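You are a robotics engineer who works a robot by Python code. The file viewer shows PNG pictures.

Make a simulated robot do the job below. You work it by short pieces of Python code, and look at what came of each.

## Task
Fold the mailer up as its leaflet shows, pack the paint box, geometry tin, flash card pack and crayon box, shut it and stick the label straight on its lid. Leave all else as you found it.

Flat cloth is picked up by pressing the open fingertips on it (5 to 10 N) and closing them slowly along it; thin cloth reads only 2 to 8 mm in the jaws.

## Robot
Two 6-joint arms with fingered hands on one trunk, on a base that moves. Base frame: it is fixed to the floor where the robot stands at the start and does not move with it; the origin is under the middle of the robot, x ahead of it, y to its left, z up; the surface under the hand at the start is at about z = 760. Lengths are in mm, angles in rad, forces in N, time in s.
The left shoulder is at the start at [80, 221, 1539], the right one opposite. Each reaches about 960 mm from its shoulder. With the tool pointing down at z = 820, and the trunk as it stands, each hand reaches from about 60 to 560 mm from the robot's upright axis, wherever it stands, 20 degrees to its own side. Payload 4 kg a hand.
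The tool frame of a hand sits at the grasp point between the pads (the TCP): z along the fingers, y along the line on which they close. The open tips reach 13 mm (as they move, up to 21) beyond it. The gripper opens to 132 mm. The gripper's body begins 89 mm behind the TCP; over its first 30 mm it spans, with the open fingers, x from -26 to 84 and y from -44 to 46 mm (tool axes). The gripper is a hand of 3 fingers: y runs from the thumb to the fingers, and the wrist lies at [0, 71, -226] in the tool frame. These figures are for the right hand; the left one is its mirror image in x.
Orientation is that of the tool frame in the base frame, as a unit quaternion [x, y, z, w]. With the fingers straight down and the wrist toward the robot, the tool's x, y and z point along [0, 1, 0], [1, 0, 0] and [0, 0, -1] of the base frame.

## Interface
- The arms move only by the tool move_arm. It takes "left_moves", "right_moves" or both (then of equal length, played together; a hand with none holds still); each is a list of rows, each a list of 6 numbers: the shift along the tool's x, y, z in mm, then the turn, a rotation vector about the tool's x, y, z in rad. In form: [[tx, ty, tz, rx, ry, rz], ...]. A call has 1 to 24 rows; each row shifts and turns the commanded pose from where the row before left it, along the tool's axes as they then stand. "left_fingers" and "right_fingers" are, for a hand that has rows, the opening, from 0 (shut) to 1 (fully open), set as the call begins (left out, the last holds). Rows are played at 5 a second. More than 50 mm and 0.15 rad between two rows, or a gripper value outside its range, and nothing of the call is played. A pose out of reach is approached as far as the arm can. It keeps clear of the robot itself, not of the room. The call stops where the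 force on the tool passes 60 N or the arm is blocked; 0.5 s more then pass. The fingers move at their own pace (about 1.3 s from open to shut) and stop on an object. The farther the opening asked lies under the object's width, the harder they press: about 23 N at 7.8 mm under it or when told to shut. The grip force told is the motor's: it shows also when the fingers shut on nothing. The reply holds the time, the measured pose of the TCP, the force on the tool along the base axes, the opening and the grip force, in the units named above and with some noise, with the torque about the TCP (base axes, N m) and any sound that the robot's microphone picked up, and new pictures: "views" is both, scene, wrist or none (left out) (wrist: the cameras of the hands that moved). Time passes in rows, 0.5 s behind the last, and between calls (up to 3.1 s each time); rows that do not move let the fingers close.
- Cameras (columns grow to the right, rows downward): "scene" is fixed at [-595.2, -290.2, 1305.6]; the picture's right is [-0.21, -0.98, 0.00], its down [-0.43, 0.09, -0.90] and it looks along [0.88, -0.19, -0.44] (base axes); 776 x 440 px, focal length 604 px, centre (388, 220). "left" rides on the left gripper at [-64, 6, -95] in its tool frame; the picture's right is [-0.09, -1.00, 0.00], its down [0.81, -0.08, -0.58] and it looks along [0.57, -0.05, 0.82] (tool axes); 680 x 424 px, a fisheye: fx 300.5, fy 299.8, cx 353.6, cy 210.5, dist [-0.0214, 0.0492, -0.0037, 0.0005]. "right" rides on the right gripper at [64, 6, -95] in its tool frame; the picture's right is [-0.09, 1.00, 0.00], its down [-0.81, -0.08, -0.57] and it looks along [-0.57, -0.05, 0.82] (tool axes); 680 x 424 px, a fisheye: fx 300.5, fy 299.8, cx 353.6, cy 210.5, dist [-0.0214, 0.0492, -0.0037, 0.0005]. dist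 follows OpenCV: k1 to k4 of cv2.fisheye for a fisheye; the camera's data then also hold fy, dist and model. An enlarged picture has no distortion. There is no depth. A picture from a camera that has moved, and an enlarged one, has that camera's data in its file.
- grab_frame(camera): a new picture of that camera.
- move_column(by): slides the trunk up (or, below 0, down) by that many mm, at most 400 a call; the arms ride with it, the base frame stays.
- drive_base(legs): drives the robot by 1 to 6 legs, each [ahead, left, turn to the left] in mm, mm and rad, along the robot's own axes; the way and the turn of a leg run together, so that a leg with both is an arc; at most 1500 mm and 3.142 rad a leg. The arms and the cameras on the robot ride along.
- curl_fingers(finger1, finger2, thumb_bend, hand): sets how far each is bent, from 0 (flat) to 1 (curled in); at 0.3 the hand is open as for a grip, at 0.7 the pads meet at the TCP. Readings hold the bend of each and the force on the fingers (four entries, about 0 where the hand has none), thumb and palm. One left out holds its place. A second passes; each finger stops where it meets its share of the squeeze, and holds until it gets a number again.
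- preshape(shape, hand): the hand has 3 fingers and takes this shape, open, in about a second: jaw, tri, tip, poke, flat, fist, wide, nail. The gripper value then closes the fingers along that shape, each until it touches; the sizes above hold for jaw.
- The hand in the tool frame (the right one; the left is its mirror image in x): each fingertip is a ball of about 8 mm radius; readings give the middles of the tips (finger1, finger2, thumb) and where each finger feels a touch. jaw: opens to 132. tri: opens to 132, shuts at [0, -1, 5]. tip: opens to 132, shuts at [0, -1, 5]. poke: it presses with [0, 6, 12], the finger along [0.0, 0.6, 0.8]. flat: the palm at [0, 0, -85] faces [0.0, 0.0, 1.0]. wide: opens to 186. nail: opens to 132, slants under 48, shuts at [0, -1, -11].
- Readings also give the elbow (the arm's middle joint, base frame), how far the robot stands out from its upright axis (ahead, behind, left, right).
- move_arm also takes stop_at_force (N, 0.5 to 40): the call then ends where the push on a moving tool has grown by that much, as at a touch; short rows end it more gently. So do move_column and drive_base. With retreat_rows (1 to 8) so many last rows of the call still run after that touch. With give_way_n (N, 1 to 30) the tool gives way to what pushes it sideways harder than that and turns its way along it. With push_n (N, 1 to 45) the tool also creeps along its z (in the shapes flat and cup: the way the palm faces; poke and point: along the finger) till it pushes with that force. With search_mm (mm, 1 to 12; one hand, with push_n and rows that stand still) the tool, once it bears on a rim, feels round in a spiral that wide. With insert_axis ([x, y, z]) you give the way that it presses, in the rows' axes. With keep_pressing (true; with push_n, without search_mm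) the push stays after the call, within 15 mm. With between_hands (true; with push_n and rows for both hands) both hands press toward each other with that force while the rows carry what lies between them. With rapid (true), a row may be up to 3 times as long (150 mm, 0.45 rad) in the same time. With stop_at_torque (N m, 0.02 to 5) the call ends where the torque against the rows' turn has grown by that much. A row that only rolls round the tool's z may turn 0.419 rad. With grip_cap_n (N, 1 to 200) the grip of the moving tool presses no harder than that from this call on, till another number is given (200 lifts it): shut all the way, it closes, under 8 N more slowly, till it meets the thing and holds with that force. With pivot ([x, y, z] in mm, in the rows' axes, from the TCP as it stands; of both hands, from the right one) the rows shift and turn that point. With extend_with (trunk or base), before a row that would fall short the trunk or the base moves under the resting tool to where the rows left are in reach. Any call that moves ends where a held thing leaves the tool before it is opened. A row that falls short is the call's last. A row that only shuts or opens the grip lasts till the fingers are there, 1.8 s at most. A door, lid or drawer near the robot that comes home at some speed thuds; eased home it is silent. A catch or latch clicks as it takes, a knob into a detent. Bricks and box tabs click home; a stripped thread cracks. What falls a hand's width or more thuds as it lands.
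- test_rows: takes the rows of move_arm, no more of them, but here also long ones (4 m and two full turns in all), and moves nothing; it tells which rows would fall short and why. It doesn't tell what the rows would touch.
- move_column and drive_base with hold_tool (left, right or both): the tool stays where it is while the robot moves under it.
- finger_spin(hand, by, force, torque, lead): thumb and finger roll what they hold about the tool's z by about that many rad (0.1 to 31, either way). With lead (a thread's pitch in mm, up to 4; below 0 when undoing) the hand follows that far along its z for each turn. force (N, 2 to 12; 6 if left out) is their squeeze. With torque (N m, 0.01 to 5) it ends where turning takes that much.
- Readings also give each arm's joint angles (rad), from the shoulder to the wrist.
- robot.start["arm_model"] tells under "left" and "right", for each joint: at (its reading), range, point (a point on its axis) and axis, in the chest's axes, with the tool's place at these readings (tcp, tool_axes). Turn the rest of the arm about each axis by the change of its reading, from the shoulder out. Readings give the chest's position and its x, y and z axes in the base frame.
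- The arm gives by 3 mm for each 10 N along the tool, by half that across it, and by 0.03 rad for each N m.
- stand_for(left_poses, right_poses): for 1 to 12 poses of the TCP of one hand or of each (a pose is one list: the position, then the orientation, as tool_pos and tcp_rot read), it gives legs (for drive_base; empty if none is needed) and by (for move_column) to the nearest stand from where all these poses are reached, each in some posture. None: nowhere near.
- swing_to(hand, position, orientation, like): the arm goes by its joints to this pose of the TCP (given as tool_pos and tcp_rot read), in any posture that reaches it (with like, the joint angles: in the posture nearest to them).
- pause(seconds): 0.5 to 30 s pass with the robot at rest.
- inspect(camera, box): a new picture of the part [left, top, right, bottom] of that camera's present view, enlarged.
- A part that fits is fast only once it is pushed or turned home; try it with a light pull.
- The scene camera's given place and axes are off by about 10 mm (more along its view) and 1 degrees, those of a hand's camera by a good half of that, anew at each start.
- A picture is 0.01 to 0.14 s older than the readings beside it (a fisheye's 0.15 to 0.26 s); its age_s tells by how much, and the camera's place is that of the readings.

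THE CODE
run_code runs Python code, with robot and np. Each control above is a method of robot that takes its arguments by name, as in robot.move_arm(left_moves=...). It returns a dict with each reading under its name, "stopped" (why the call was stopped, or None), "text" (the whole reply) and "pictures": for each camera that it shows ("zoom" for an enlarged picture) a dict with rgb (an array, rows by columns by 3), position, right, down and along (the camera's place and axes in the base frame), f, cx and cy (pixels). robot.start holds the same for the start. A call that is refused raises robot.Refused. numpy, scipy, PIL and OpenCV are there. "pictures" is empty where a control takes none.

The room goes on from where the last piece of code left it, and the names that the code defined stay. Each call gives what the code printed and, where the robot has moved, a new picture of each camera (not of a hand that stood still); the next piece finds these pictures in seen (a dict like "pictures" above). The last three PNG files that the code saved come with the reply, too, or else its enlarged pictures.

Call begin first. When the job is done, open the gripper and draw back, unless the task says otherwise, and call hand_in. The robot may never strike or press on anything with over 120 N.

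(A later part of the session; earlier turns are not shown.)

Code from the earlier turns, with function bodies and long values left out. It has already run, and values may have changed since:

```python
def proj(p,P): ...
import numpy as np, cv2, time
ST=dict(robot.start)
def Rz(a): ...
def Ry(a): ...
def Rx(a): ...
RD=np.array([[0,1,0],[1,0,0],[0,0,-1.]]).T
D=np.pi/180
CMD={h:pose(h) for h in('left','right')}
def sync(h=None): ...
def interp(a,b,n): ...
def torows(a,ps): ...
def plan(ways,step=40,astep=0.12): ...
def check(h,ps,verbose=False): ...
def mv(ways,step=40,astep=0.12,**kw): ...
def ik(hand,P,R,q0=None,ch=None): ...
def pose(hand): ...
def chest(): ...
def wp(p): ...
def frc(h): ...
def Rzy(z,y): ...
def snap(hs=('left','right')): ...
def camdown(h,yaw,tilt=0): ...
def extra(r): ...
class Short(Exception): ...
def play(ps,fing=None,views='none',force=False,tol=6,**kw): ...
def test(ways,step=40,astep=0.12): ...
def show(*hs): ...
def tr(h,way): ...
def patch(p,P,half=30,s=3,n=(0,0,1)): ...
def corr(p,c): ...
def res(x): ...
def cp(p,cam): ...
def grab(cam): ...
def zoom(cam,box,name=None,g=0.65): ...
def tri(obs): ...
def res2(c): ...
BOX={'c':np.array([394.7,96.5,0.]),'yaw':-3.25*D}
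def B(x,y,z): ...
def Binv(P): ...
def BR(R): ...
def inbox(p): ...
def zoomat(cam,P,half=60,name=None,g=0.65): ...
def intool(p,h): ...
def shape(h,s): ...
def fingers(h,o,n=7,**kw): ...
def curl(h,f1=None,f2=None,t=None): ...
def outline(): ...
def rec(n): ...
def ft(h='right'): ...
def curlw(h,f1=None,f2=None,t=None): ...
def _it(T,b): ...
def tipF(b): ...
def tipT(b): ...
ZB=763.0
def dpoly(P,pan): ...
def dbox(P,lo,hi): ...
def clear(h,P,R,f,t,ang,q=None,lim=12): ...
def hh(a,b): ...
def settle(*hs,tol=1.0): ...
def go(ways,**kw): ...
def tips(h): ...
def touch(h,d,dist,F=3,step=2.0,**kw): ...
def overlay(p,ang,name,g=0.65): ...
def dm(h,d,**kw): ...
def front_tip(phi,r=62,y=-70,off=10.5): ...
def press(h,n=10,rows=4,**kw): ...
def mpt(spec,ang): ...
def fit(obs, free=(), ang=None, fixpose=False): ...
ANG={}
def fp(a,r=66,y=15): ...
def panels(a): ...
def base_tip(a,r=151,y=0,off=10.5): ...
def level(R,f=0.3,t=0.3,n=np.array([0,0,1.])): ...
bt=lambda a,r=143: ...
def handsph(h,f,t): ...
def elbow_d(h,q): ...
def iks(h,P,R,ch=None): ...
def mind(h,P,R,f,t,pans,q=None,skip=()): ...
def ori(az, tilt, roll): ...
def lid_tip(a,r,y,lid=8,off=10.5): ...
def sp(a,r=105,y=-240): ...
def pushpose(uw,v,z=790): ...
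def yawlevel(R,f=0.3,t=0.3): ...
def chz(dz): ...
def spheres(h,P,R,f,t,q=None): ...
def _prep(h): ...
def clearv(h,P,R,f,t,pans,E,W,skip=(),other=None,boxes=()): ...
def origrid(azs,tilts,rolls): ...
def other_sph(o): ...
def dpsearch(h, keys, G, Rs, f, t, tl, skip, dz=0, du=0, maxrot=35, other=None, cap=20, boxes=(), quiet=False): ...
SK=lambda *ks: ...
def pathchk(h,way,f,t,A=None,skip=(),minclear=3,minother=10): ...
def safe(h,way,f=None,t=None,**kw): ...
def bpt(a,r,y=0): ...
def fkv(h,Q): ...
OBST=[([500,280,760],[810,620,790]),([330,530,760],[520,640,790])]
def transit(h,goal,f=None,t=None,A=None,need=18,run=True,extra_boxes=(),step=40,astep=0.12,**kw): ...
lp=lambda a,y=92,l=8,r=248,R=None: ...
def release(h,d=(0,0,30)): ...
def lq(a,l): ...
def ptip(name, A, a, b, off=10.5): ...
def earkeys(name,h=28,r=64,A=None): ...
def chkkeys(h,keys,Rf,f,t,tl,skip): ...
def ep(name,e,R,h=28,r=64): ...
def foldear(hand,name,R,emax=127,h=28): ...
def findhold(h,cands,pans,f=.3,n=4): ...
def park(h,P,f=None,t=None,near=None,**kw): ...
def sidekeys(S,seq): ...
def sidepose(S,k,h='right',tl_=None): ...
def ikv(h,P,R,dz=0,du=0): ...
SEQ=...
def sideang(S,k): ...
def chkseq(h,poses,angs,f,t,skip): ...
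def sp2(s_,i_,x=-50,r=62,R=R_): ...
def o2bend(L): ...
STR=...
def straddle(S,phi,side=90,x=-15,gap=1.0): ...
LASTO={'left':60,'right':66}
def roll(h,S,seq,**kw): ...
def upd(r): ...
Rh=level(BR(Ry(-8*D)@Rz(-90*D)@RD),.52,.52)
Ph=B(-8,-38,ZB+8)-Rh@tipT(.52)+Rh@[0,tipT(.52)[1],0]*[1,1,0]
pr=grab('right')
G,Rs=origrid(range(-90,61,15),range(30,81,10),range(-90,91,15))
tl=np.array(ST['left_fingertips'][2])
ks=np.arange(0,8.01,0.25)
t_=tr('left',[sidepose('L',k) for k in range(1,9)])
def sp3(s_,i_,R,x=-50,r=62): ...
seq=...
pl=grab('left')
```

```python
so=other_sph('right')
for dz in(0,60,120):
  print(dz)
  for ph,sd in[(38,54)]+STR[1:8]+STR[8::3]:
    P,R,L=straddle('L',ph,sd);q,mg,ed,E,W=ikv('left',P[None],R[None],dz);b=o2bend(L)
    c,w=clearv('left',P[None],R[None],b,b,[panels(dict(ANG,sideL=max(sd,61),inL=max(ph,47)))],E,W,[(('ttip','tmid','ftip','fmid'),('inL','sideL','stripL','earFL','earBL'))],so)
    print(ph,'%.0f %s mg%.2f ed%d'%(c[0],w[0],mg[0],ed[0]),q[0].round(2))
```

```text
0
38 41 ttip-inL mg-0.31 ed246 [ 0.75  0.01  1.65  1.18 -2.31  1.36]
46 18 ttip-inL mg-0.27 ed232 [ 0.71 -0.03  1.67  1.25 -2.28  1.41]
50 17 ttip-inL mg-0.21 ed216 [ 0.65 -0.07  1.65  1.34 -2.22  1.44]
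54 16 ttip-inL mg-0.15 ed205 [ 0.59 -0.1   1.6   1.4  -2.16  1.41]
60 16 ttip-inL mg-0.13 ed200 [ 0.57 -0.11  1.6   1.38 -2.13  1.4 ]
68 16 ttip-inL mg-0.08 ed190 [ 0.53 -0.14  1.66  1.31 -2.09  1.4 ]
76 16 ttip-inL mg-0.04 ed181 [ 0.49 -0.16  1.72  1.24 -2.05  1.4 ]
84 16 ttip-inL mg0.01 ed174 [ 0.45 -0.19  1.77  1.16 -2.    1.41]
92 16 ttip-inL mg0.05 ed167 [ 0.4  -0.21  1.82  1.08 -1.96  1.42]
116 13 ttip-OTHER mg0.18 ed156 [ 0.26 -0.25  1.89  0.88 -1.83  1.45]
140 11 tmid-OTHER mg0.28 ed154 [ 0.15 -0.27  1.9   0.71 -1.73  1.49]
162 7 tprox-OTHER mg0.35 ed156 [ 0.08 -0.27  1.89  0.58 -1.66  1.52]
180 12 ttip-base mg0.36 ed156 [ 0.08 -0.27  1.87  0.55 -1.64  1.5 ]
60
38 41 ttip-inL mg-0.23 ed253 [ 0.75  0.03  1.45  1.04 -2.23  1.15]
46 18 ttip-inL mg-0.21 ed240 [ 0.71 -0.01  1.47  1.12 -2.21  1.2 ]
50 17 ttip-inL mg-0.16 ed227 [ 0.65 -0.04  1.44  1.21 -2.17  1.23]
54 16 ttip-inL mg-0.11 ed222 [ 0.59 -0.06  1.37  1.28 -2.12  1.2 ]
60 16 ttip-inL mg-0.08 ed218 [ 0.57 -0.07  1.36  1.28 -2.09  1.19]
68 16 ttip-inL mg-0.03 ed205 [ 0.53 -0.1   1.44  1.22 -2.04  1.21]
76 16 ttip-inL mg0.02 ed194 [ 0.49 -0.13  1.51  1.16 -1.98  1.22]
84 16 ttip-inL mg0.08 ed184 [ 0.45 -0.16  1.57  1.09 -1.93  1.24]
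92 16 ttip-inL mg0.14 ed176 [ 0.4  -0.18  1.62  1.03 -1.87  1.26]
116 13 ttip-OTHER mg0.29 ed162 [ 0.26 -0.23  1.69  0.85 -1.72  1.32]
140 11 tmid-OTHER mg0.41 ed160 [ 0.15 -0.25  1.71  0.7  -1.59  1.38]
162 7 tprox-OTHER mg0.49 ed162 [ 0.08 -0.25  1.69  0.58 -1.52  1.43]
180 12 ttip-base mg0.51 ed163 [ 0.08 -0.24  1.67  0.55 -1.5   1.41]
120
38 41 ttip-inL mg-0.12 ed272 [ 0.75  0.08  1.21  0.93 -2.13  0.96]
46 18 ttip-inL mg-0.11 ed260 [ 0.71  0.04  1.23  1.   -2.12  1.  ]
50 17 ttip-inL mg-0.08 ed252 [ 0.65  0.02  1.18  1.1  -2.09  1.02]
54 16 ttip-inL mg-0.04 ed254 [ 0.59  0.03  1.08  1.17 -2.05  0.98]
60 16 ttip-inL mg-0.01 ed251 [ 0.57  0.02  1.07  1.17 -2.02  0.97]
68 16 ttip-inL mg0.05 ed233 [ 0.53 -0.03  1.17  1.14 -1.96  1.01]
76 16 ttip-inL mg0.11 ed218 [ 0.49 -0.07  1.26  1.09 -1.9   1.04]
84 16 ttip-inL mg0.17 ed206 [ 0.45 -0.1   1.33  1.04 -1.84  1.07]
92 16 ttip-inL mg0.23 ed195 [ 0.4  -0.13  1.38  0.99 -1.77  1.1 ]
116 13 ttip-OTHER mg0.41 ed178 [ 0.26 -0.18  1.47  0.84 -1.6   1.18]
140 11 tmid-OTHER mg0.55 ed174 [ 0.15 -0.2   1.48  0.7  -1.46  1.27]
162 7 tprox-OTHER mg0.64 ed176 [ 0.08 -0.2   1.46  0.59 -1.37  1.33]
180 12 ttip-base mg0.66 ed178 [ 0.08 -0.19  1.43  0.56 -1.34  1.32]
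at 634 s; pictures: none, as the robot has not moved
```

```python
_str0=straddle
LEAN=[30,0]
def straddle(S,phi,side=90,x=-15,gap=1.0):
    if S=='R': return _str0(S,phi,side,x,gap)
    le=np.interp(phi,[60,125],LEAN)*D
    P,R,L=_str0(S,phi,side,x,gap)
    ex=12*np.sin(le)*abs(R[1,2]);P,R,L=_str0(S,phi,side,x,gap+ex)
    R2=R@Ry(le)
    if R2[0,2]<0: R2=R@Ry(-le)
    return P+(R[:,2]-R2[:,2])*4.5,R2,L
for le in(20,30):
  LEAN[0]=le;print(le)
  for ph,sd in[(38,54)]+STR[1:8]+STR[8:14:2]:
    P,R,L=straddle('L',ph,sd);q,mg,ed,E,W=ikv('left',P[None],R[None]);b=o2bend(L)
    c,w=clearv('left',P[None],R[None],b,b,[panels(dict(ANG,sideL=max(sd,61),inL=max(ph,47)))],E,W,[(('ttip','tmid','ftip','fmid'),('inL','sideL','stripL','earFL','earBL'))],so)
    print(ph,'%.0f %s mg%.2f ed%d'%(c[0],w[0],mg[0],ed[0]),q[0].round(2))
```

```text
20
38 41 ttip-inL mg-0.18 ed189 [ 0.9  -0.15  1.77  1.23 -2.19  1.1 ]
46 18 ttip-inL mg-0.15 ed173 [ 0.86 -0.19  1.8   1.29 -2.16  1.15]
50 17 ttip-inL mg-0.09 ed153 [ 0.79 -0.24  1.78  1.37 -2.1   1.17]
54 16 ttip-inL mg-0.02 ed141 [ 0.73 -0.27  1.72  1.43 -2.03  1.15]
60 16 ttip-inL mg0.01 ed134 [ 0.7  -0.29  1.74  1.41 -2.    1.13]
68 16 ttip-inL mg0.04 ed131 [ 0.64 -0.3   1.79  1.33 -1.96  1.16]
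76 16 ttip-inL mg0.08 ed129 [ 0.58 -0.3   1.83  1.25 -1.93  1.19]
84 16 ttip-inL mg0.11 ed129 [ 0.52 -0.31  1.86  1.18 -1.89  1.22]
92 16 ttip-inL mg0.15 ed131 [ 0.45 -0.31  1.89  1.1  -1.86  1.26]
108 15 ttip-OTHER mg0.19 ed140 [ 0.33 -0.29  1.91  0.96 -1.81  1.36]
124 14 tmid-OTHER mg0.22 ed154 [ 0.22 -0.26  1.9   0.82 -1.79  1.46]
30
38 41 ttip-inL mg-0.13 ed164 [ 0.98 -0.22  1.8   1.27 -2.14  0.95]
46 18 ttip-inL mg-0.09 ed147 [ 0.94 -0.26  1.82  1.33 -2.1   0.99]
50 16 ttip-inL mg-0.03 ed126 [ 0.87 -0.32  1.8   1.4  -2.04  1.02]
54 16 ttip-inL mg0.03 ed112 [ 0.8  -0.35  1.75  1.46 -1.97  1.  ]
60 16 ttip-inL mg0.08 ed104 [ 0.76 -0.37  1.77  1.43 -1.93  0.97]
68 16 ttip-inL mg0.11 ed104 [ 0.7  -0.37  1.81  1.35 -1.9   1.01]
76 16 ttip-inL mg0.14 ed105 [ 0.63 -0.37  1.86  1.28 -1.87  1.06]
84 16 ttip-inL mg0.17 ed108 [ 0.56 -0.36  1.89  1.19 -1.84  1.11]
92 16 ttip-inL mg0.19 ed114 [ 0.48 -0.35  1.92  1.11 -1.81  1.18]
108 15 ttip-OTHER mg0.22 ed132 [ 0.35 -0.31  1.93  0.96 -1.79  1.32]
124 14 tmid-OTHER mg0.22 ed153 [ 0.22 -0.26  1.9   0.82 -1.79  1.46]
at 634 s; pictures: none, as the robot has not moved
```

```python
def straddle(S,phi,side=90,x=-15,gap=1.0):
    if S=='R': return _str0(S,phi,side,x,gap)
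    P,R,L=_str0(S,phi,side,x,gap)
    Rb_=Rz(BOX['yaw']).T@R;nat=np.arcsin(-Rb_[2,1])/D
    cap=np.interp(phi,[38,54,68,84,100],[2,8,12,17,22]);le=np.interp(phi,[60,115],[10,0])*D
    if nat>cap:
        T=P+R@[0,-L/2-0.5,4.5];R=R@Rx(0)
        y=np.array([0,np.cos(cap*D),-np.sin(cap*D)]);z=np.array([0,y[2],-y[1]]);R=BR(Rzy(z,y));P=T-R@[0,-L/2-0.5,4.5]
    R2=R@Ry(le)
    if R2[0,2]<0: R2=R@Ry(-le)
    return P+(R[:,2]-R2[:,2])*4.5,R2,L
for ph,sd in[(38,54)]+STR[1:8]+STR[8:14:1]:
    P,R,L=straddle('L',ph,sd);q,mg,ed,E,W=ikv('left',P[None],R[None]);b=o2bend(L)
    c,w=clearv('left',P[None],R[None],b,b,[panels(dict(ANG,sideL=max(sd,61),inL=max(ph,47)))],E,W,[(('ttip','tmid','ftip','fmid'),('inL','sideL','stripL','earFL','earBL'))],so)
    print(ph,'%.0f %s mg%.2f ed%d'%(c[0],w[0],mg[0],ed[0]),q[0].round(2),Binv(P+R@[0,L/2,4.5]).round(0))
```

```text
38 28 tprox-inL mg-0.09 ed164 [ 0.62 -0.21  2.1   0.8  -2.1   1.23] [-15. 276. 895.]
46 18 ttip-inL mg-0.07 ed154 [ 0.57 -0.24  2.12  0.86 -2.07  1.3 ] [-15. 247. 897.]
50 17 ttip-inL mg0.02 ed138 [ 0.46 -0.29  2.16  0.88 -1.99  1.37] [-15. 207. 896.]
54 17 ttip-inL mg0.11 ed127 [ 0.37 -0.32  2.15  0.89 -1.89  1.41] [-15. 173. 885.]
60 17 ttip-inL mg0.14 ed125 [ 0.36 -0.33  2.13  0.91 -1.86  1.4 ] [-15. 163. 876.]
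68 17 ttip-inL mg0.14 ed130 [ 0.36 -0.32  2.08  0.94 -1.87  1.41] [-15. 157. 865.]
76 16 ttip-inL mg0.13 ed135 [ 0.37 -0.3   2.02  0.97 -1.87  1.4 ] [-15. 151. 854.]
84 16 ttip-inL mg0.13 ed141 [ 0.37 -0.28  1.96  1.01 -1.88  1.39] [-15. 146. 842.]
92 16 ttip-inL mg0.12 ed148 [ 0.38 -0.26  1.9   1.03 -1.89  1.38] [-15. 142. 830.]
100 16 ttip-inL mg0.12 ed153 [ 0.37 -0.25  1.87  1.02 -1.89  1.39] [-15. 140. 822.]
108 15 ttip-OTHER mg0.15 ed154 [ 0.32 -0.25  1.88  0.95 -1.86  1.42] [-15. 140. 819.]
116 13 ttip-OTHER mg0.18 ed156 [ 0.26 -0.25  1.89  0.88 -1.83  1.45] [-15. 140. 816.]
124 14 tmid-OTHER mg0.22 ed155 [ 0.22 -0.26  1.9   0.82 -1.79  1.47] [-15. 140. 813.]
132 12 tmid-OTHER mg0.25 ed154 [ 0.18 -0.26  1.9   0.76 -1.76  1.48] [-15. 140. 809.]
at 634 s; pictures: none, as the robot has not moved
```

```python
def straddle(S,phi,side=90,x=-15,gap=1.0):
    if S=='R': return _str0(S,phi,side,x,gap)
    P,R,L=_str0(S,phi,side,x,gap)
    Rb_=Rz(BOX['yaw']).T@R;nat=np.arcsin(-Rb_[2,1])/D
    cap=np.interp(phi,[38,46,50,54,68,84,100],[-14,-10,0,8,12,17,22]);le=np.interp(phi,[38,46,52,60,115],[20,17,10,9,0])*D
    if nat>cap:
        T=P+R@[0,-L/2-0.5,4.5]
        y=np.array([0,np.cos(cap*D),-np.sin(cap*D)]);z=np.array([0,y[2],-y[1]]);R=BR(Rzy(z,y));P=T-R@[0,-L/2-0.5,4.5]
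    R2=R@Ry(le)
    if R2[0,2]<0: R2=R@Ry(-le)
    return P+(R[:,2]-R2[:,2])*4.5,R2,L
for ph,sd in[(38,54)]+STR[1:5]:
    P,R,L=straddle('L',ph,sd);q,mg,ed,E,W=ikv('left',P[None],R[None]);b=o2bend(L)
    c,w=clearv('left',P[None],R[None],b,b,[panels(dict(ANG,sideL=max(sd,61),inL=max(ph,47)))],E,W,[(('ttip','tmid','ftip','fmid'),('inL','sideL','stripL','earFL','earBL'))],so)
    print(ph,'%.0f %s mg%.2f ed%d'%(c[0],w[0],mg[0],ed[0]))
mv({'left':[(CMD['left'][0]+[0,25,5],None)]},tol=10)
shape('left','jaw');fingers('left',0.535,n=5);LASTO['left']=70.6
P,R,L=straddle('L',38,54)
transit('left',(P,R),.49,.49)
t_=tr('left',[straddle('L',*k)[:2] for k in STR[1::2]]);print(t_);assert t_=='ok'
roll('left','L',STR[1:9])
pl=grab('left');overlay(pl,dict(ANG,sideL=90,inL=92),'o1.png');
```

```text
38 14 tprox-inL mg0.17 ed101
46 -7 tmid-inL mg0.14 ed109
50 16 ttip-inL mg0.09 ed124
54 17 ttip-inL mg0.11 ed128
60 17 ttip-inL mg0.13 ed129
Traceback (most recent call last):
  File "code110", line 20, in <module>
    transit('left',(P,R),.49,.49)
    ~~~~~~~^^^^^^^^^^^^^^^^^^^^^^
Short: goal bad: clear 13 tprox-inL elbow 101 margin 0.17 q [ 0.49 -0.39  2.29  0.57 -1.84  1.07]
at 638 s; pictures: scene, left
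```

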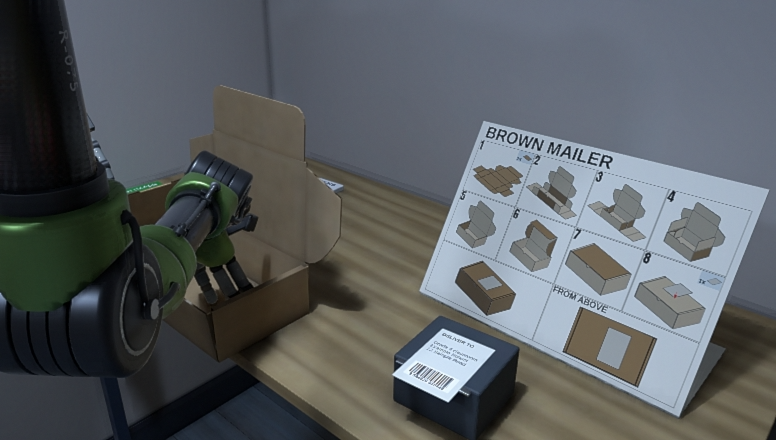

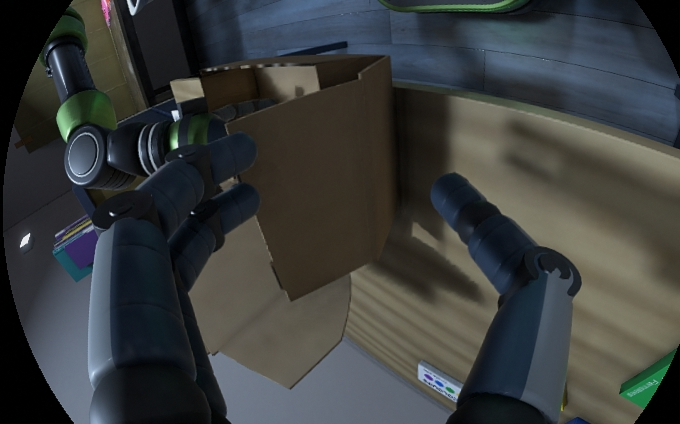

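```python
show('left')
CAPS=[[38,46,50,54,68,84,100],[-14,-9,0,8,12,17,22]];LES=[[38,46,52,60,115],[10,10,9,9,0]]
def straddle(S,phi,side=90,x=-15,gap=1.0):
    if S=='R': return _str0(S,phi,side,x,gap)
    P,R,L=_str0(S,phi,side,x,gap)
    Rb_=Rz(BOX['yaw']).T@R;nat=np.arcsin(-Rb_[2,1])/D
    cap=np.interp(phi,*CAPS);le=np.interp(phi,*LES)*D
    if nat>cap:
        T=P+R@[0,-L/2-0.5,4.5]
        y=np.array([0,np.cos(cap*D),-np.sin(cap*D)]);z=np.array([0,y[2],-y[1]]);R=BR(Rzy(z,y));P=T-R@[0,-L/2-0.5,4.5]
    R2=R@Ry(le)
    if R2[0,2]<0: R2=R@Ry(-le)
    return P+(R[:,2]-R2[:,2])*4.5,R2,L
for ph,sd in[(38,54)]+STR[1:5]:
    P,R,L=straddle('L',ph,sd);q,mg,ed,E,W=ikv('left',P[None],R[None]);print(ph,mg,ed)
P,R,L=straddle('L',38,54)
safe('left',[(CMD['left'][0]+[0,45,20],None)],.49,.49,minclear=0)
transit('left',(P,R),.49,.49)
t_=tr('left',[straddle('L',*k)[:2] for k in STR[1::2]]);print(t_);assert t_=='ok'
roll('left','L',STR[1:9])
pl=grab('left');overlay(pl,dict(ANG,sideL=90,inL=92),'o1.png');
```

```text
left P [267.6 320.6 912.1] z [ 0.03 -0.7  -0.72] y [-0.2  -0.71  0.68] F [0.8 1.  0.1] open 69.8 grip 0.1 ff [0.1, 0.0, 0.0, 0.0, 0.0, 0.0] q [ 0.73 -0.23  2.13  0.17 -1.84 -2.39]
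38 [0.032] [139.706]
46 [0.033] [137.586]
50 [0.051] [135.926]
54 [0.102] [131.748]
60 [0.132] [129.69]
left OK clear (48.2, 'ftip', 'inL', '1/4') other (185, 'ftip', 'palm') elbow 169 margin 0.08 err 0 ok
left transit rows 29 legs 1 min clear 14
ok
46 62 [-0.8  0.6  0.2] [0.1, 0.0, 0.0, 0.1, 0.1, 0.1] 69.8 71 [-1.4 -3.  15.9]
50 76 [ 0.2  0.3 -0.6] [0.0, 0.0, 0.0, 0.0, 0.5, 0.1] 69.9 71 [-1.2 -2.8 15.4]
54 88 [-0.5  0.3  0.6] [0.0, 0.0, 0.0, 0.0, 0.7, 0.0] 70.2 71 [-0.1 -2.7 16.8]
60 90 [-0.5  1.7  1.4] [0.0, 0.1, 0.0, 0.0, 1.1, 0.1] 71.8 70 [-0.6 -2.5 16.6]
68 90 [0.  1.6 1.2] [0.1, 0.0, 0.0, 0.0, 1.2, 0.0] 69.5 70 [-1.  -1.7 16.8]
76 90 [-1.   0.7  1. ] [0.0, 0.1, 0.1, 0.1, 1.2, 0.0] 70.7 70 [-1.7 -3.4 16.8]
84 90 [0.1 1.  1.8] [0.1, 0.0, 0.1, 0.1, 1.5, 0.0] 70.1 69 [-2.  -2.  15.8]
92 90 [-0.1  0.8  1.5] [0.0, 0.0, 0.0, 0.0, 1.5, 0.0] 70.9 67 [-0.7 -2.6 15.9]
at 659 s; pictures: scene, left, o1.png
```

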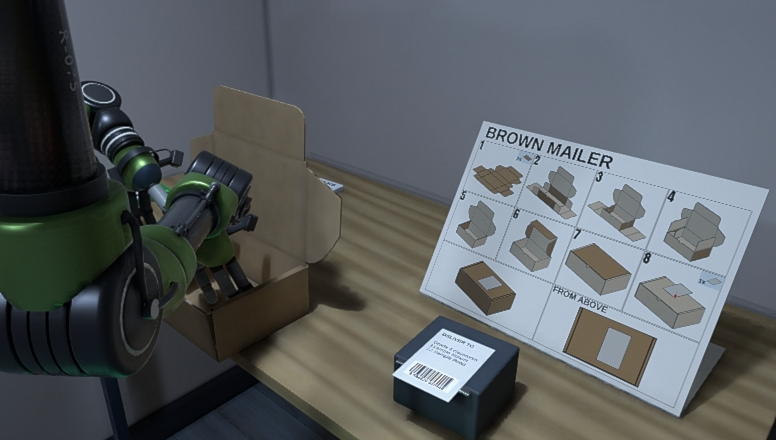

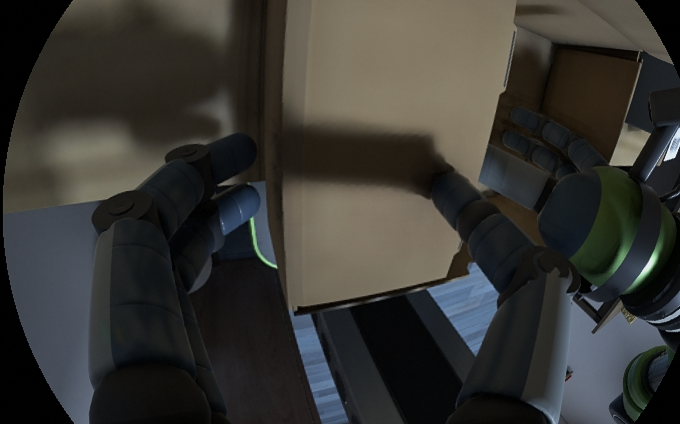

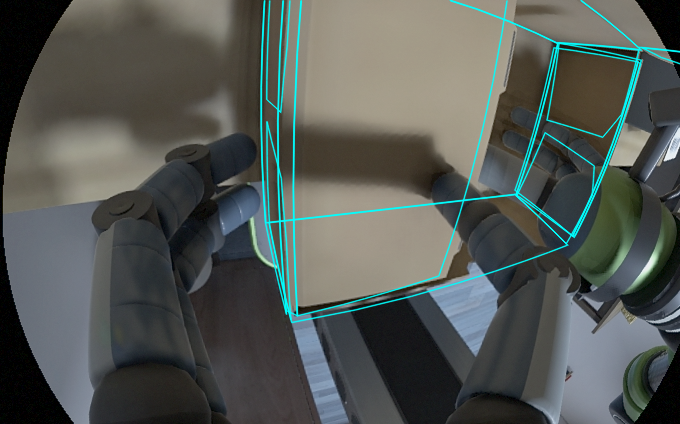

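```python
BOX['c'][1]-=2.0
roll('left','L',[(100,90),(108,90),(116,90),(124,90),(134,90),(142,90),(150,90),(157,90),(163,90),(169,90)])
z=zoom('right',[20,80,120,200],'o1.png',0.5)
```

```text
100 90 [0.3 0.2 1.4] [0.0, 0.0, 0.0, 0.0, 1.2, 0.0] 68.3 66 [-1.2 -2.3 16.1]
108 90 [-0.6 -1.   1.2] [0.1, 0.0, 0.0, 0.0, 1.8, 0.0] 66.7 63 [-1.5 -1.5 15.3]
116 90 [0.1 4.3 3.3] [1.6, 2.0, 0.1, 0.1, 2.2, 0.1] 51.9 60 [-0.2 -2.3 16. ]
124 90 [-0.2  0.4  2.9] [0.0, 0.6, 0.0, 0.0, 2.2, 0.0] 55.2 57 [-2.  -1.9 16.1]
134 90 [0.5 0.2 2.5] [1.4, 1.7, 0.0, 0.0, 2.5, 0.0] 48.2 51 [-1.1 -3.  15.7]
142 90 [-0.4  0.5  2.4] [0.3, 1.0, 0.0, 0.0, 1.9, 0.0] 43.3 46 [-1.1 -2.9 15.4]
150 90 [2.  2.3 3.1] [1.8, 2.3, 0.0, 0.0, 2.2, 0.1] 35.8 40 [-1.8 -2.3 15.9]
157 90 [0.6 1.5 1.9] [0.7, 1.0, 0.0, 0.1, 1.6, 0.0] 32.4 34 [-0.7 -2.3 15.9]
163 90 [-1.9  1.8  4.6] [2.1, 2.4, 0.0, 0.0, 3.1, 0.0] 25.2 28 [-0.9 -2.4 15.5]
169 90 [-1.8 -2.7  6.4] [4.5, 4.6, 0.0, 0.1, 12.3, 0.0] 25.4 22 [-0.4 -1.7 15.5]
at 670 s; pictures: scene, left, o1.png
```

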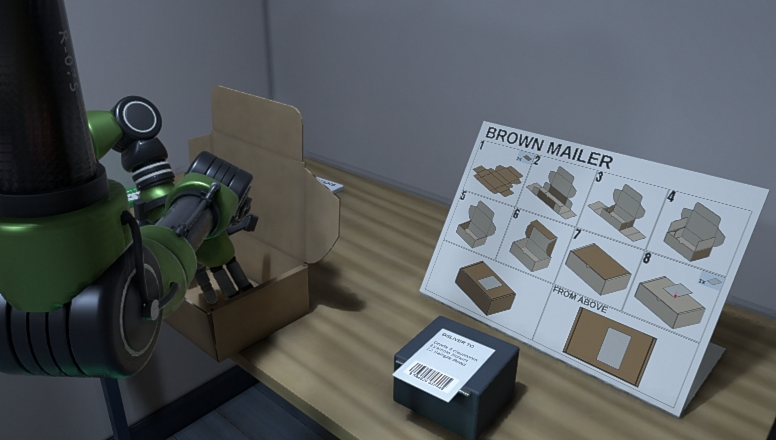

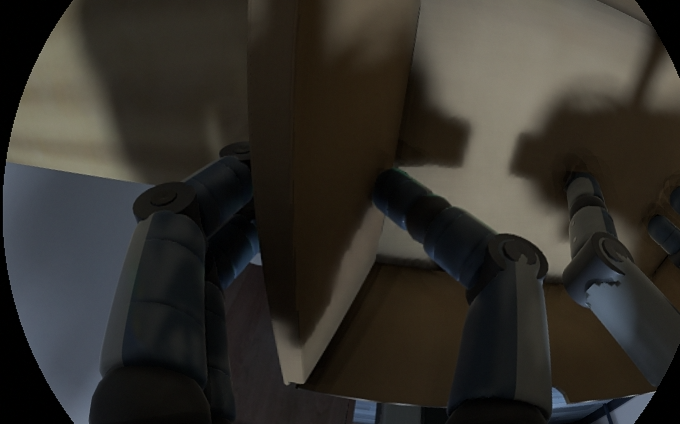

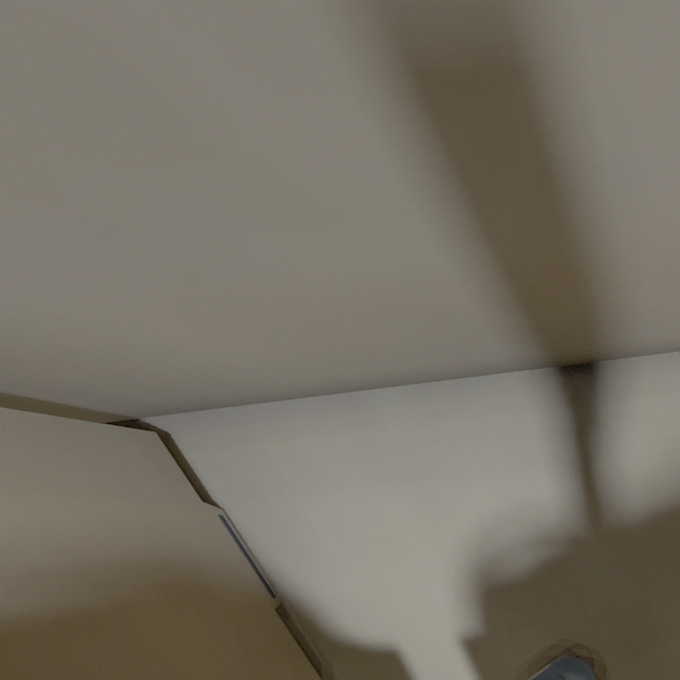

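```python
mv({'left':[(CMD['left'][0]+[0,0,2.5],None)]},step=1,tol=10);show('left')
z=zoom('right',[50,90,130,190],'o1.png',0.5)
```

```text
left P [306.7 215.  794.9] z [ 0.    0.14 -0.99] y [0.   0.99 0.14] F [-0.5 -3.5  2.5] open 24.1 grip 8.8 ff [3.4, 3.1, 0.0, 0.0, 10.1, 0.0] q [ 0.07 -0.29  1.9   0.56 -1.65  1.53]
at 671 s; pictures: scene, o1.png
```

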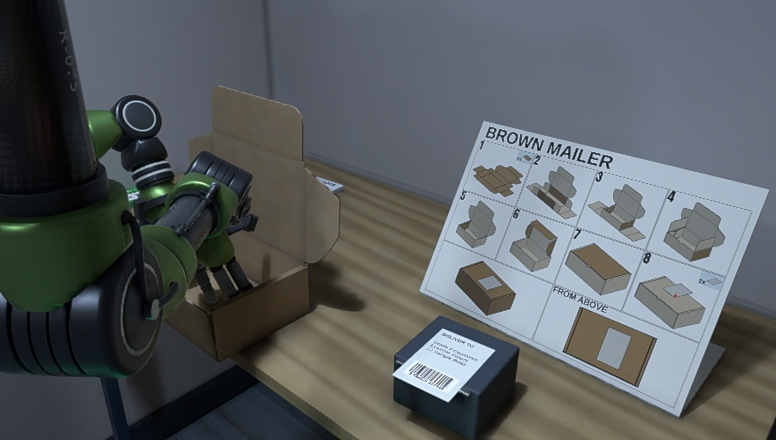

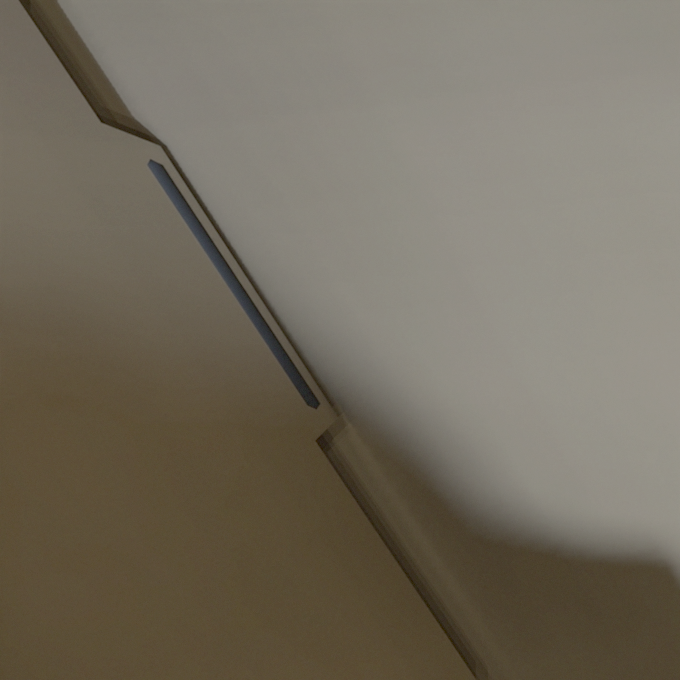

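```python
z0=CMD['left'][0][2]
for ph,o in((175,14),(180,6)):
    P,R,L=straddle('L',ph,90);P=P.copy();P[2]=z0
    r=mv({'left':[(P,R)]},step=1.5,astep=0.04,tol=10,fing={'left':o/132},stop_at_force=14);show('left');print(frc('right').round(1))
z=zoom('right',[20,70,100,170],'o1.png',0.5)
```

```text
left P [306.2 220.7 793.6] z [ 0.    0.15 -0.99] y [0.   0.99 0.15] F [-0.3  3.3  0. ] open 16.7 grip 14.2 ff [6.8, 6.3, 0.0, 0.0, 9.0, 0.1] q [ 0.07 -0.29  1.9   0.54 -1.64  1.52]
[-1.7 -1.6 15.6]
left P [307.2 222.2 794. ] z [ 0.    0.15 -0.99] y [0.   0.99 0.15] F [-0.1  1.2  0.4] open 14.6 grip 22.6 ff [8.6, 7.8, 0.0, 0.0, 15.6, 0.0] q [ 0.08 -0.29  1.9   0.55 -1.65  1.52]
[-2.2 -1.4 14.4]
at 673 s; pictures: scene, left, o1.png
```

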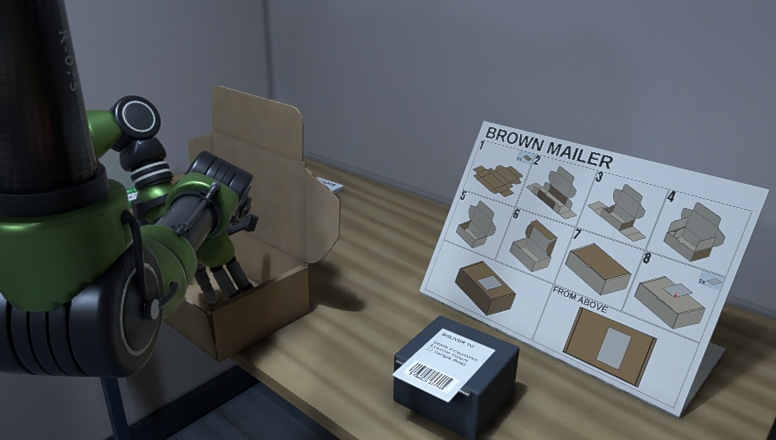

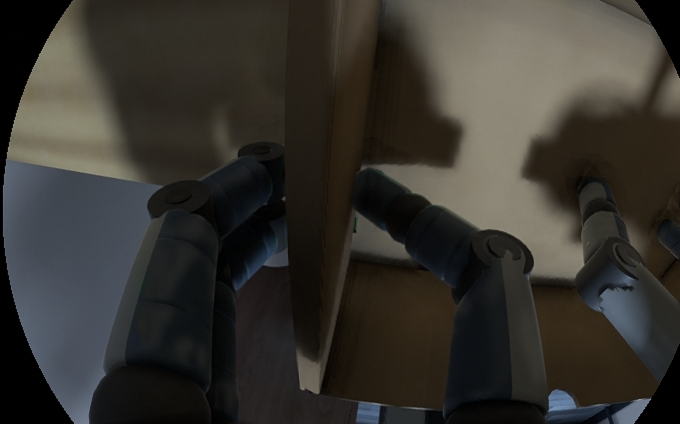

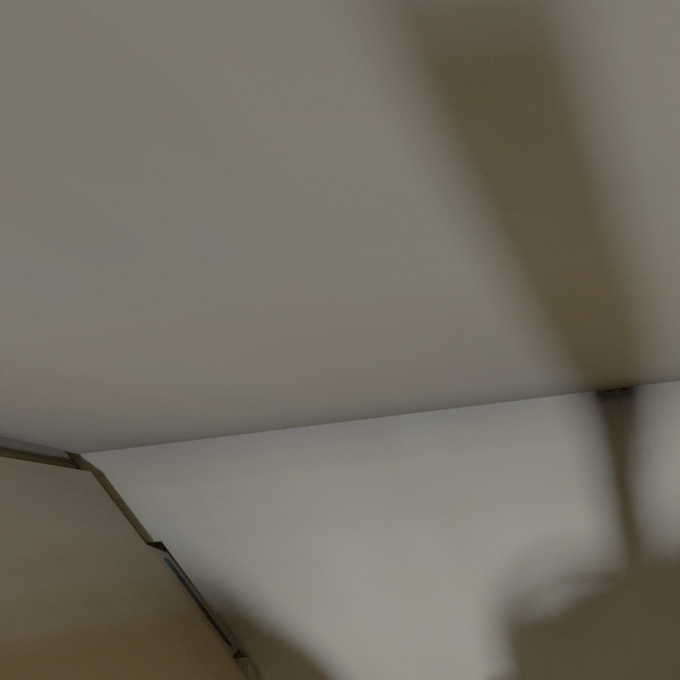

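```python
def ztab(cam,x,y,name,half=28):
    p=grab(cam);u,v=proj(p,B(x,y,ZB))[0];return zoom(cam,[max(0,u-half),max(0,v-half),min(680,u+half),v+half],name,0.5)
za=ztab('right',43.5,121,'o1.png')
mv({'left':[(CMD['left'][0]+[0,0,-5],None)]},step=1,tol=10);show('left')
zb=ztab('right',43.5,121,'o2.png')
```

```text
left P [306.1 221.9 792.4] z [ 0.01  0.15 -0.99] y [0.   0.99 0.15] F [-1.5 -2.  10.6] open 14.1 grip 23.4 ff [8.8, 8.1, 0.0, 0.0, 18.7, 0.1] q [ 0.08 -0.28  1.89  0.55 -1.65  1.51]
at 675 s; pictures: scene, o1.png, o2.png
```

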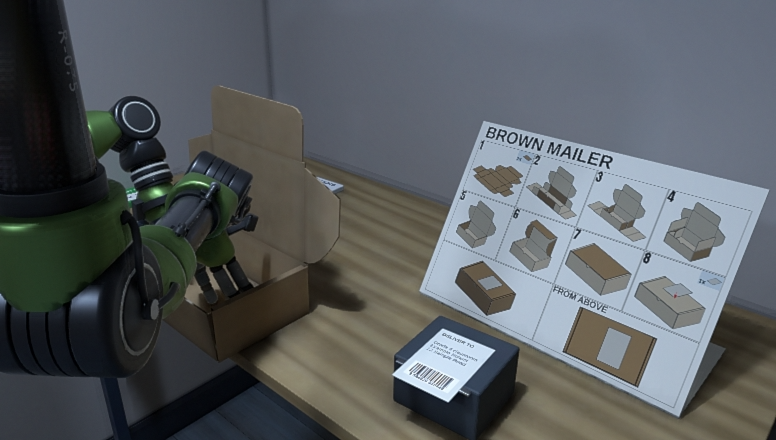

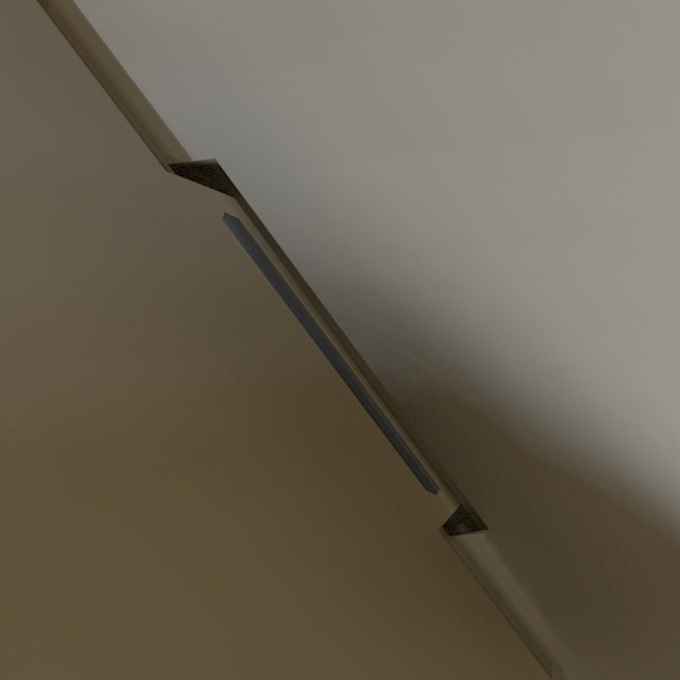

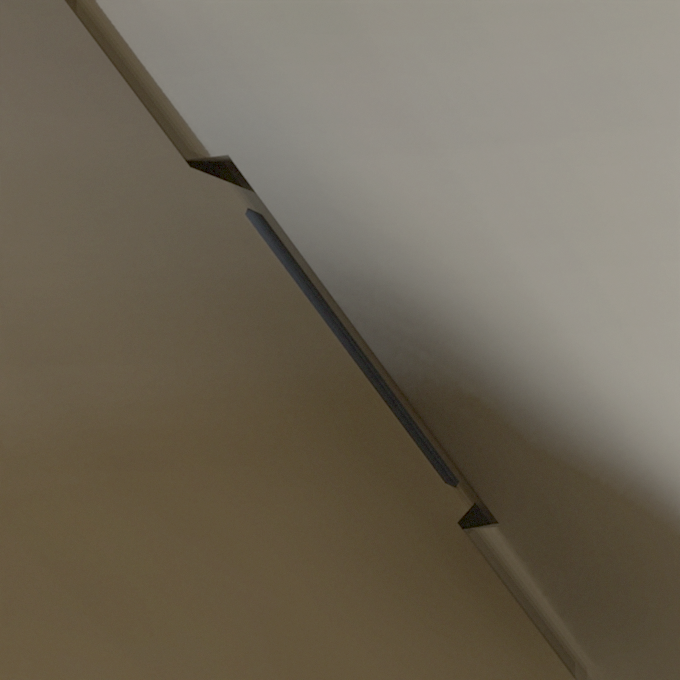

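```python
fingers('left',22/132,n=4);show('left')
za=ztab('right',43.5,121,'o1.png')
fingers('left',50/132,n=4);LASTO['left']=50
ANG.update(sideL=90,inL=180)
sync('left');mv({'left':[(CMD['left'][0]+[0,0,90],None)]},step=12,tol=12)
Rv_=BR(Rz(90*D)@RD);tf=np.array(ST['left_fingertips'][:2]).mean(0)
g=B(-8,123,ZB+86+8+6)-Rv_@tf
safe('left',[(g+[0,0,10],Rv_),(g,Rv_)],minother=5)
touch('left',[0,0,-1],20,F=3);print(Binv(tips('left')[0]),Binv(tips('left')[1]))
press('left',22,rows=8);show('left');print(Binv(tips('left')[0]),Binv(tips('left')[1]))
zb=ztab('right',43.5,121,'o2.png')
release('left',(0,0,25))
zb=ztab('right',43.5,121,'o3.png')
```

```text
! heard: click, click
left P [306.7 223.5 793. ] z [ 0.    0.15 -0.99] y [0.   0.99 0.15] F [-0.6  0.5  0.4] open 19.6 grip 0.2 ff [0.0, 0.0, 0.1, 0.1, 0.2, 0.1] q [ 0.08 -0.28  1.9   0.55 -1.65  1.51]
left OK clear (7.0, 'ftip', 'inL', '4/4') other (15, 'tprox', 'palm') elbow 159 margin 0.15 err 0 ok
  ! stopped in row 6 (left hand): the force on the tool changed by as much as was asked; the commanded pose now lies on the row's line, as far along as the tool got
STOP: stopped in row 6 (left hand): the force on the tool changed by as much as was asked; the commanded pose now lies on the row's line, as far along as the tool got
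[  4.125 122.633 855.057] [-19.372 122.852 854.072]
left P [316.  184.7 856.6] z [ 0.01  0.01 -1.  ] y [0.   1.   0.01] F [-2.2 -5.8 21.7] open 48.9 grip 0.0 ff [10.4, 11.3, 0.0, 0.1, 0.0, 0.0] q [ 0.06 -0.26  2.04  0.7  -1.76  1.65]
[  5.263 121.146 852.639] [-18.229 121.318 851.536]
at 689 s; pictures: scene, left, o1.png, o2.png, o3.png
```

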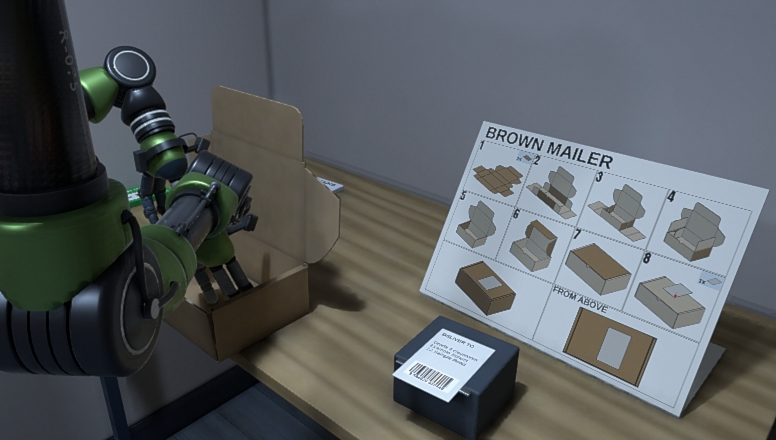

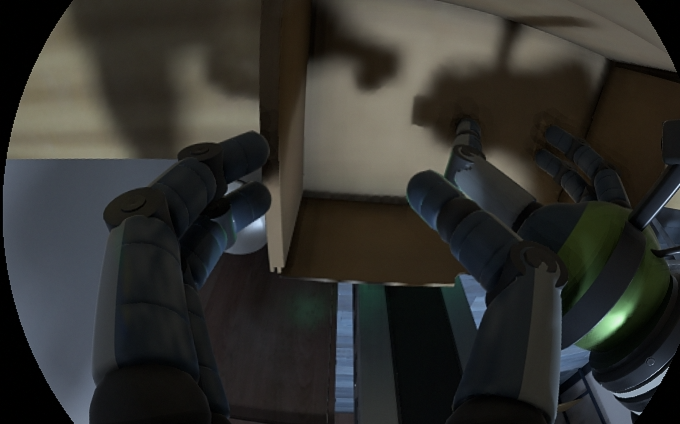

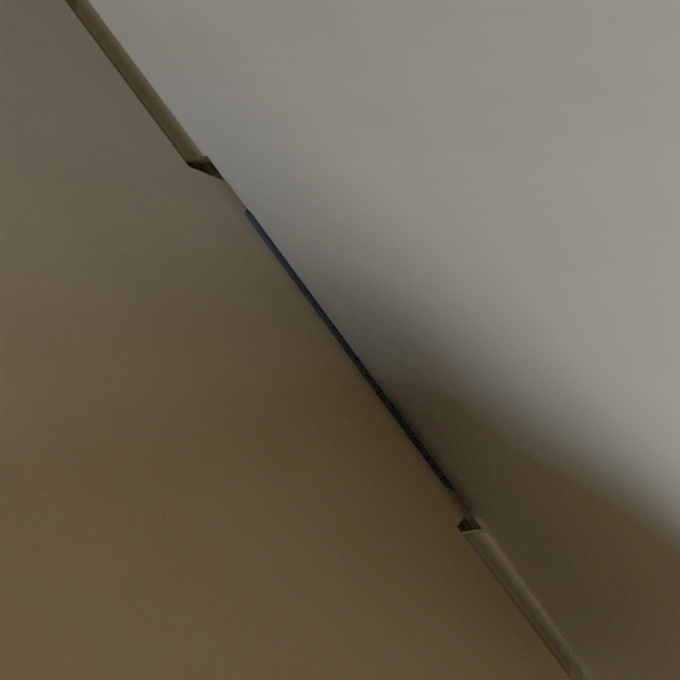

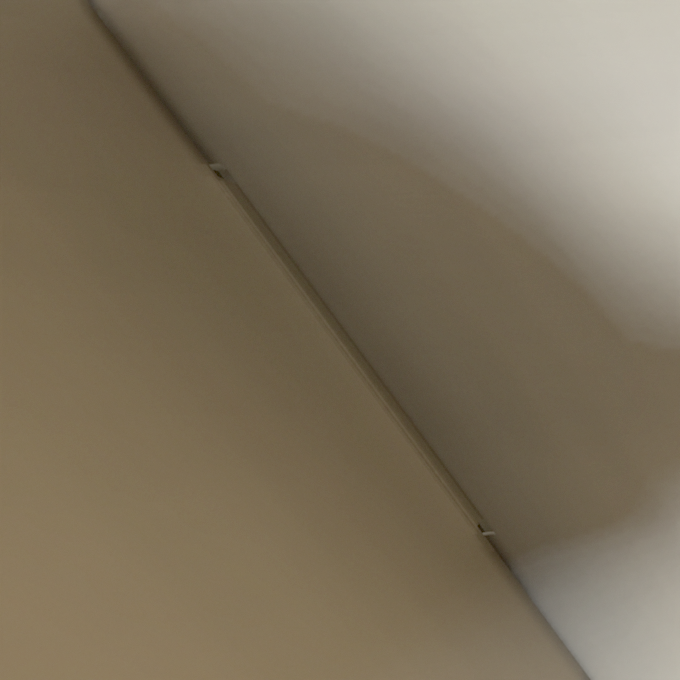

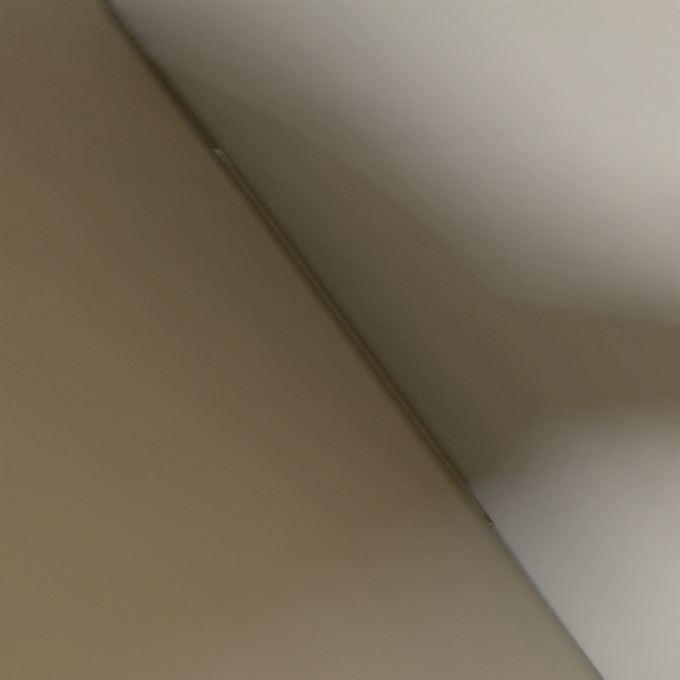

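```python
safe('left',[(CMD['left'][0]+[0,30,10],None)])
release('right',(0,0,25))
Pq,Rq,L=straddle('R',178,90)
safe('right',[(CMD['right'][0]+[0,0,85],None),(Pq+[0,0,100],Rq)])
fingers('right',40/132,n=4)
fingers('left',0.45,n=4)
Rh=level(BR(Ry(-8*D)@Rz(90*D)@RD),.52,.52);Ph=B(-8,38,ZB+8)-Rh@tipT(.52)+Rh@[0,tipT(.52)[1],0]*[1,1,0]
safe('left',[(Ph+[0,0,115],Rh),(Ph+[0,0,8],Rh)],.52,.52)
touch('left',[0,0,-1],20,F=3);press('left',12);show('left')
safe('right',[(Pq+[0,0,6],Rq)],.58,.58,stop_at_force=5,step=10)
za=ztab('left',43.5,-121,'o1.png')
```

```text
left OK clear (16.9, 'ftip', 'stripL', '1/3') other (30, 'tprox', 'palm') elbow 163 margin 0.1 err 0 ok
right OK clear (21.0, 'fprox', 'inR', '1/13') other (21, 'tprox', 'tprox') elbow 194 margin 0.39 err 0 ok
left OK clear (7.5, 'ftip', 'base', '14/14') other (24, 'tprox', 'tprox') elbow 154 margin 0.15 err 0 ok
  ! stopped in row 6 (left hand): the force on the tool changed by as much as was asked; the commanded pose now lies on the row's line, as far along as the tool got
STOP: stopped in row 6 (left hand): the force on the tool changed by as much as was asked; the commanded pose now lies on the row's line, as far along as the tool got
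left P [315.  134.6 778.6] z [ 0.14  0.02 -0.99] y [0.   1.   0.03] F [-1.6  0.9 10.8] open 59.1 grip 0.0 ff [0.0, 1.9, 0.0, 0.0, 10.0, 0.0] q [-0.15 -0.34  1.87  0.67 -1.34  1.56]
right OK clear (15.2, 'ftip', 'sideR', '4/7') other (24, 'tprox', 'tprox') elbow 192 margin 0.42 err 0 ok
at 707 s; pictures: scene, right, left, o1.png
```

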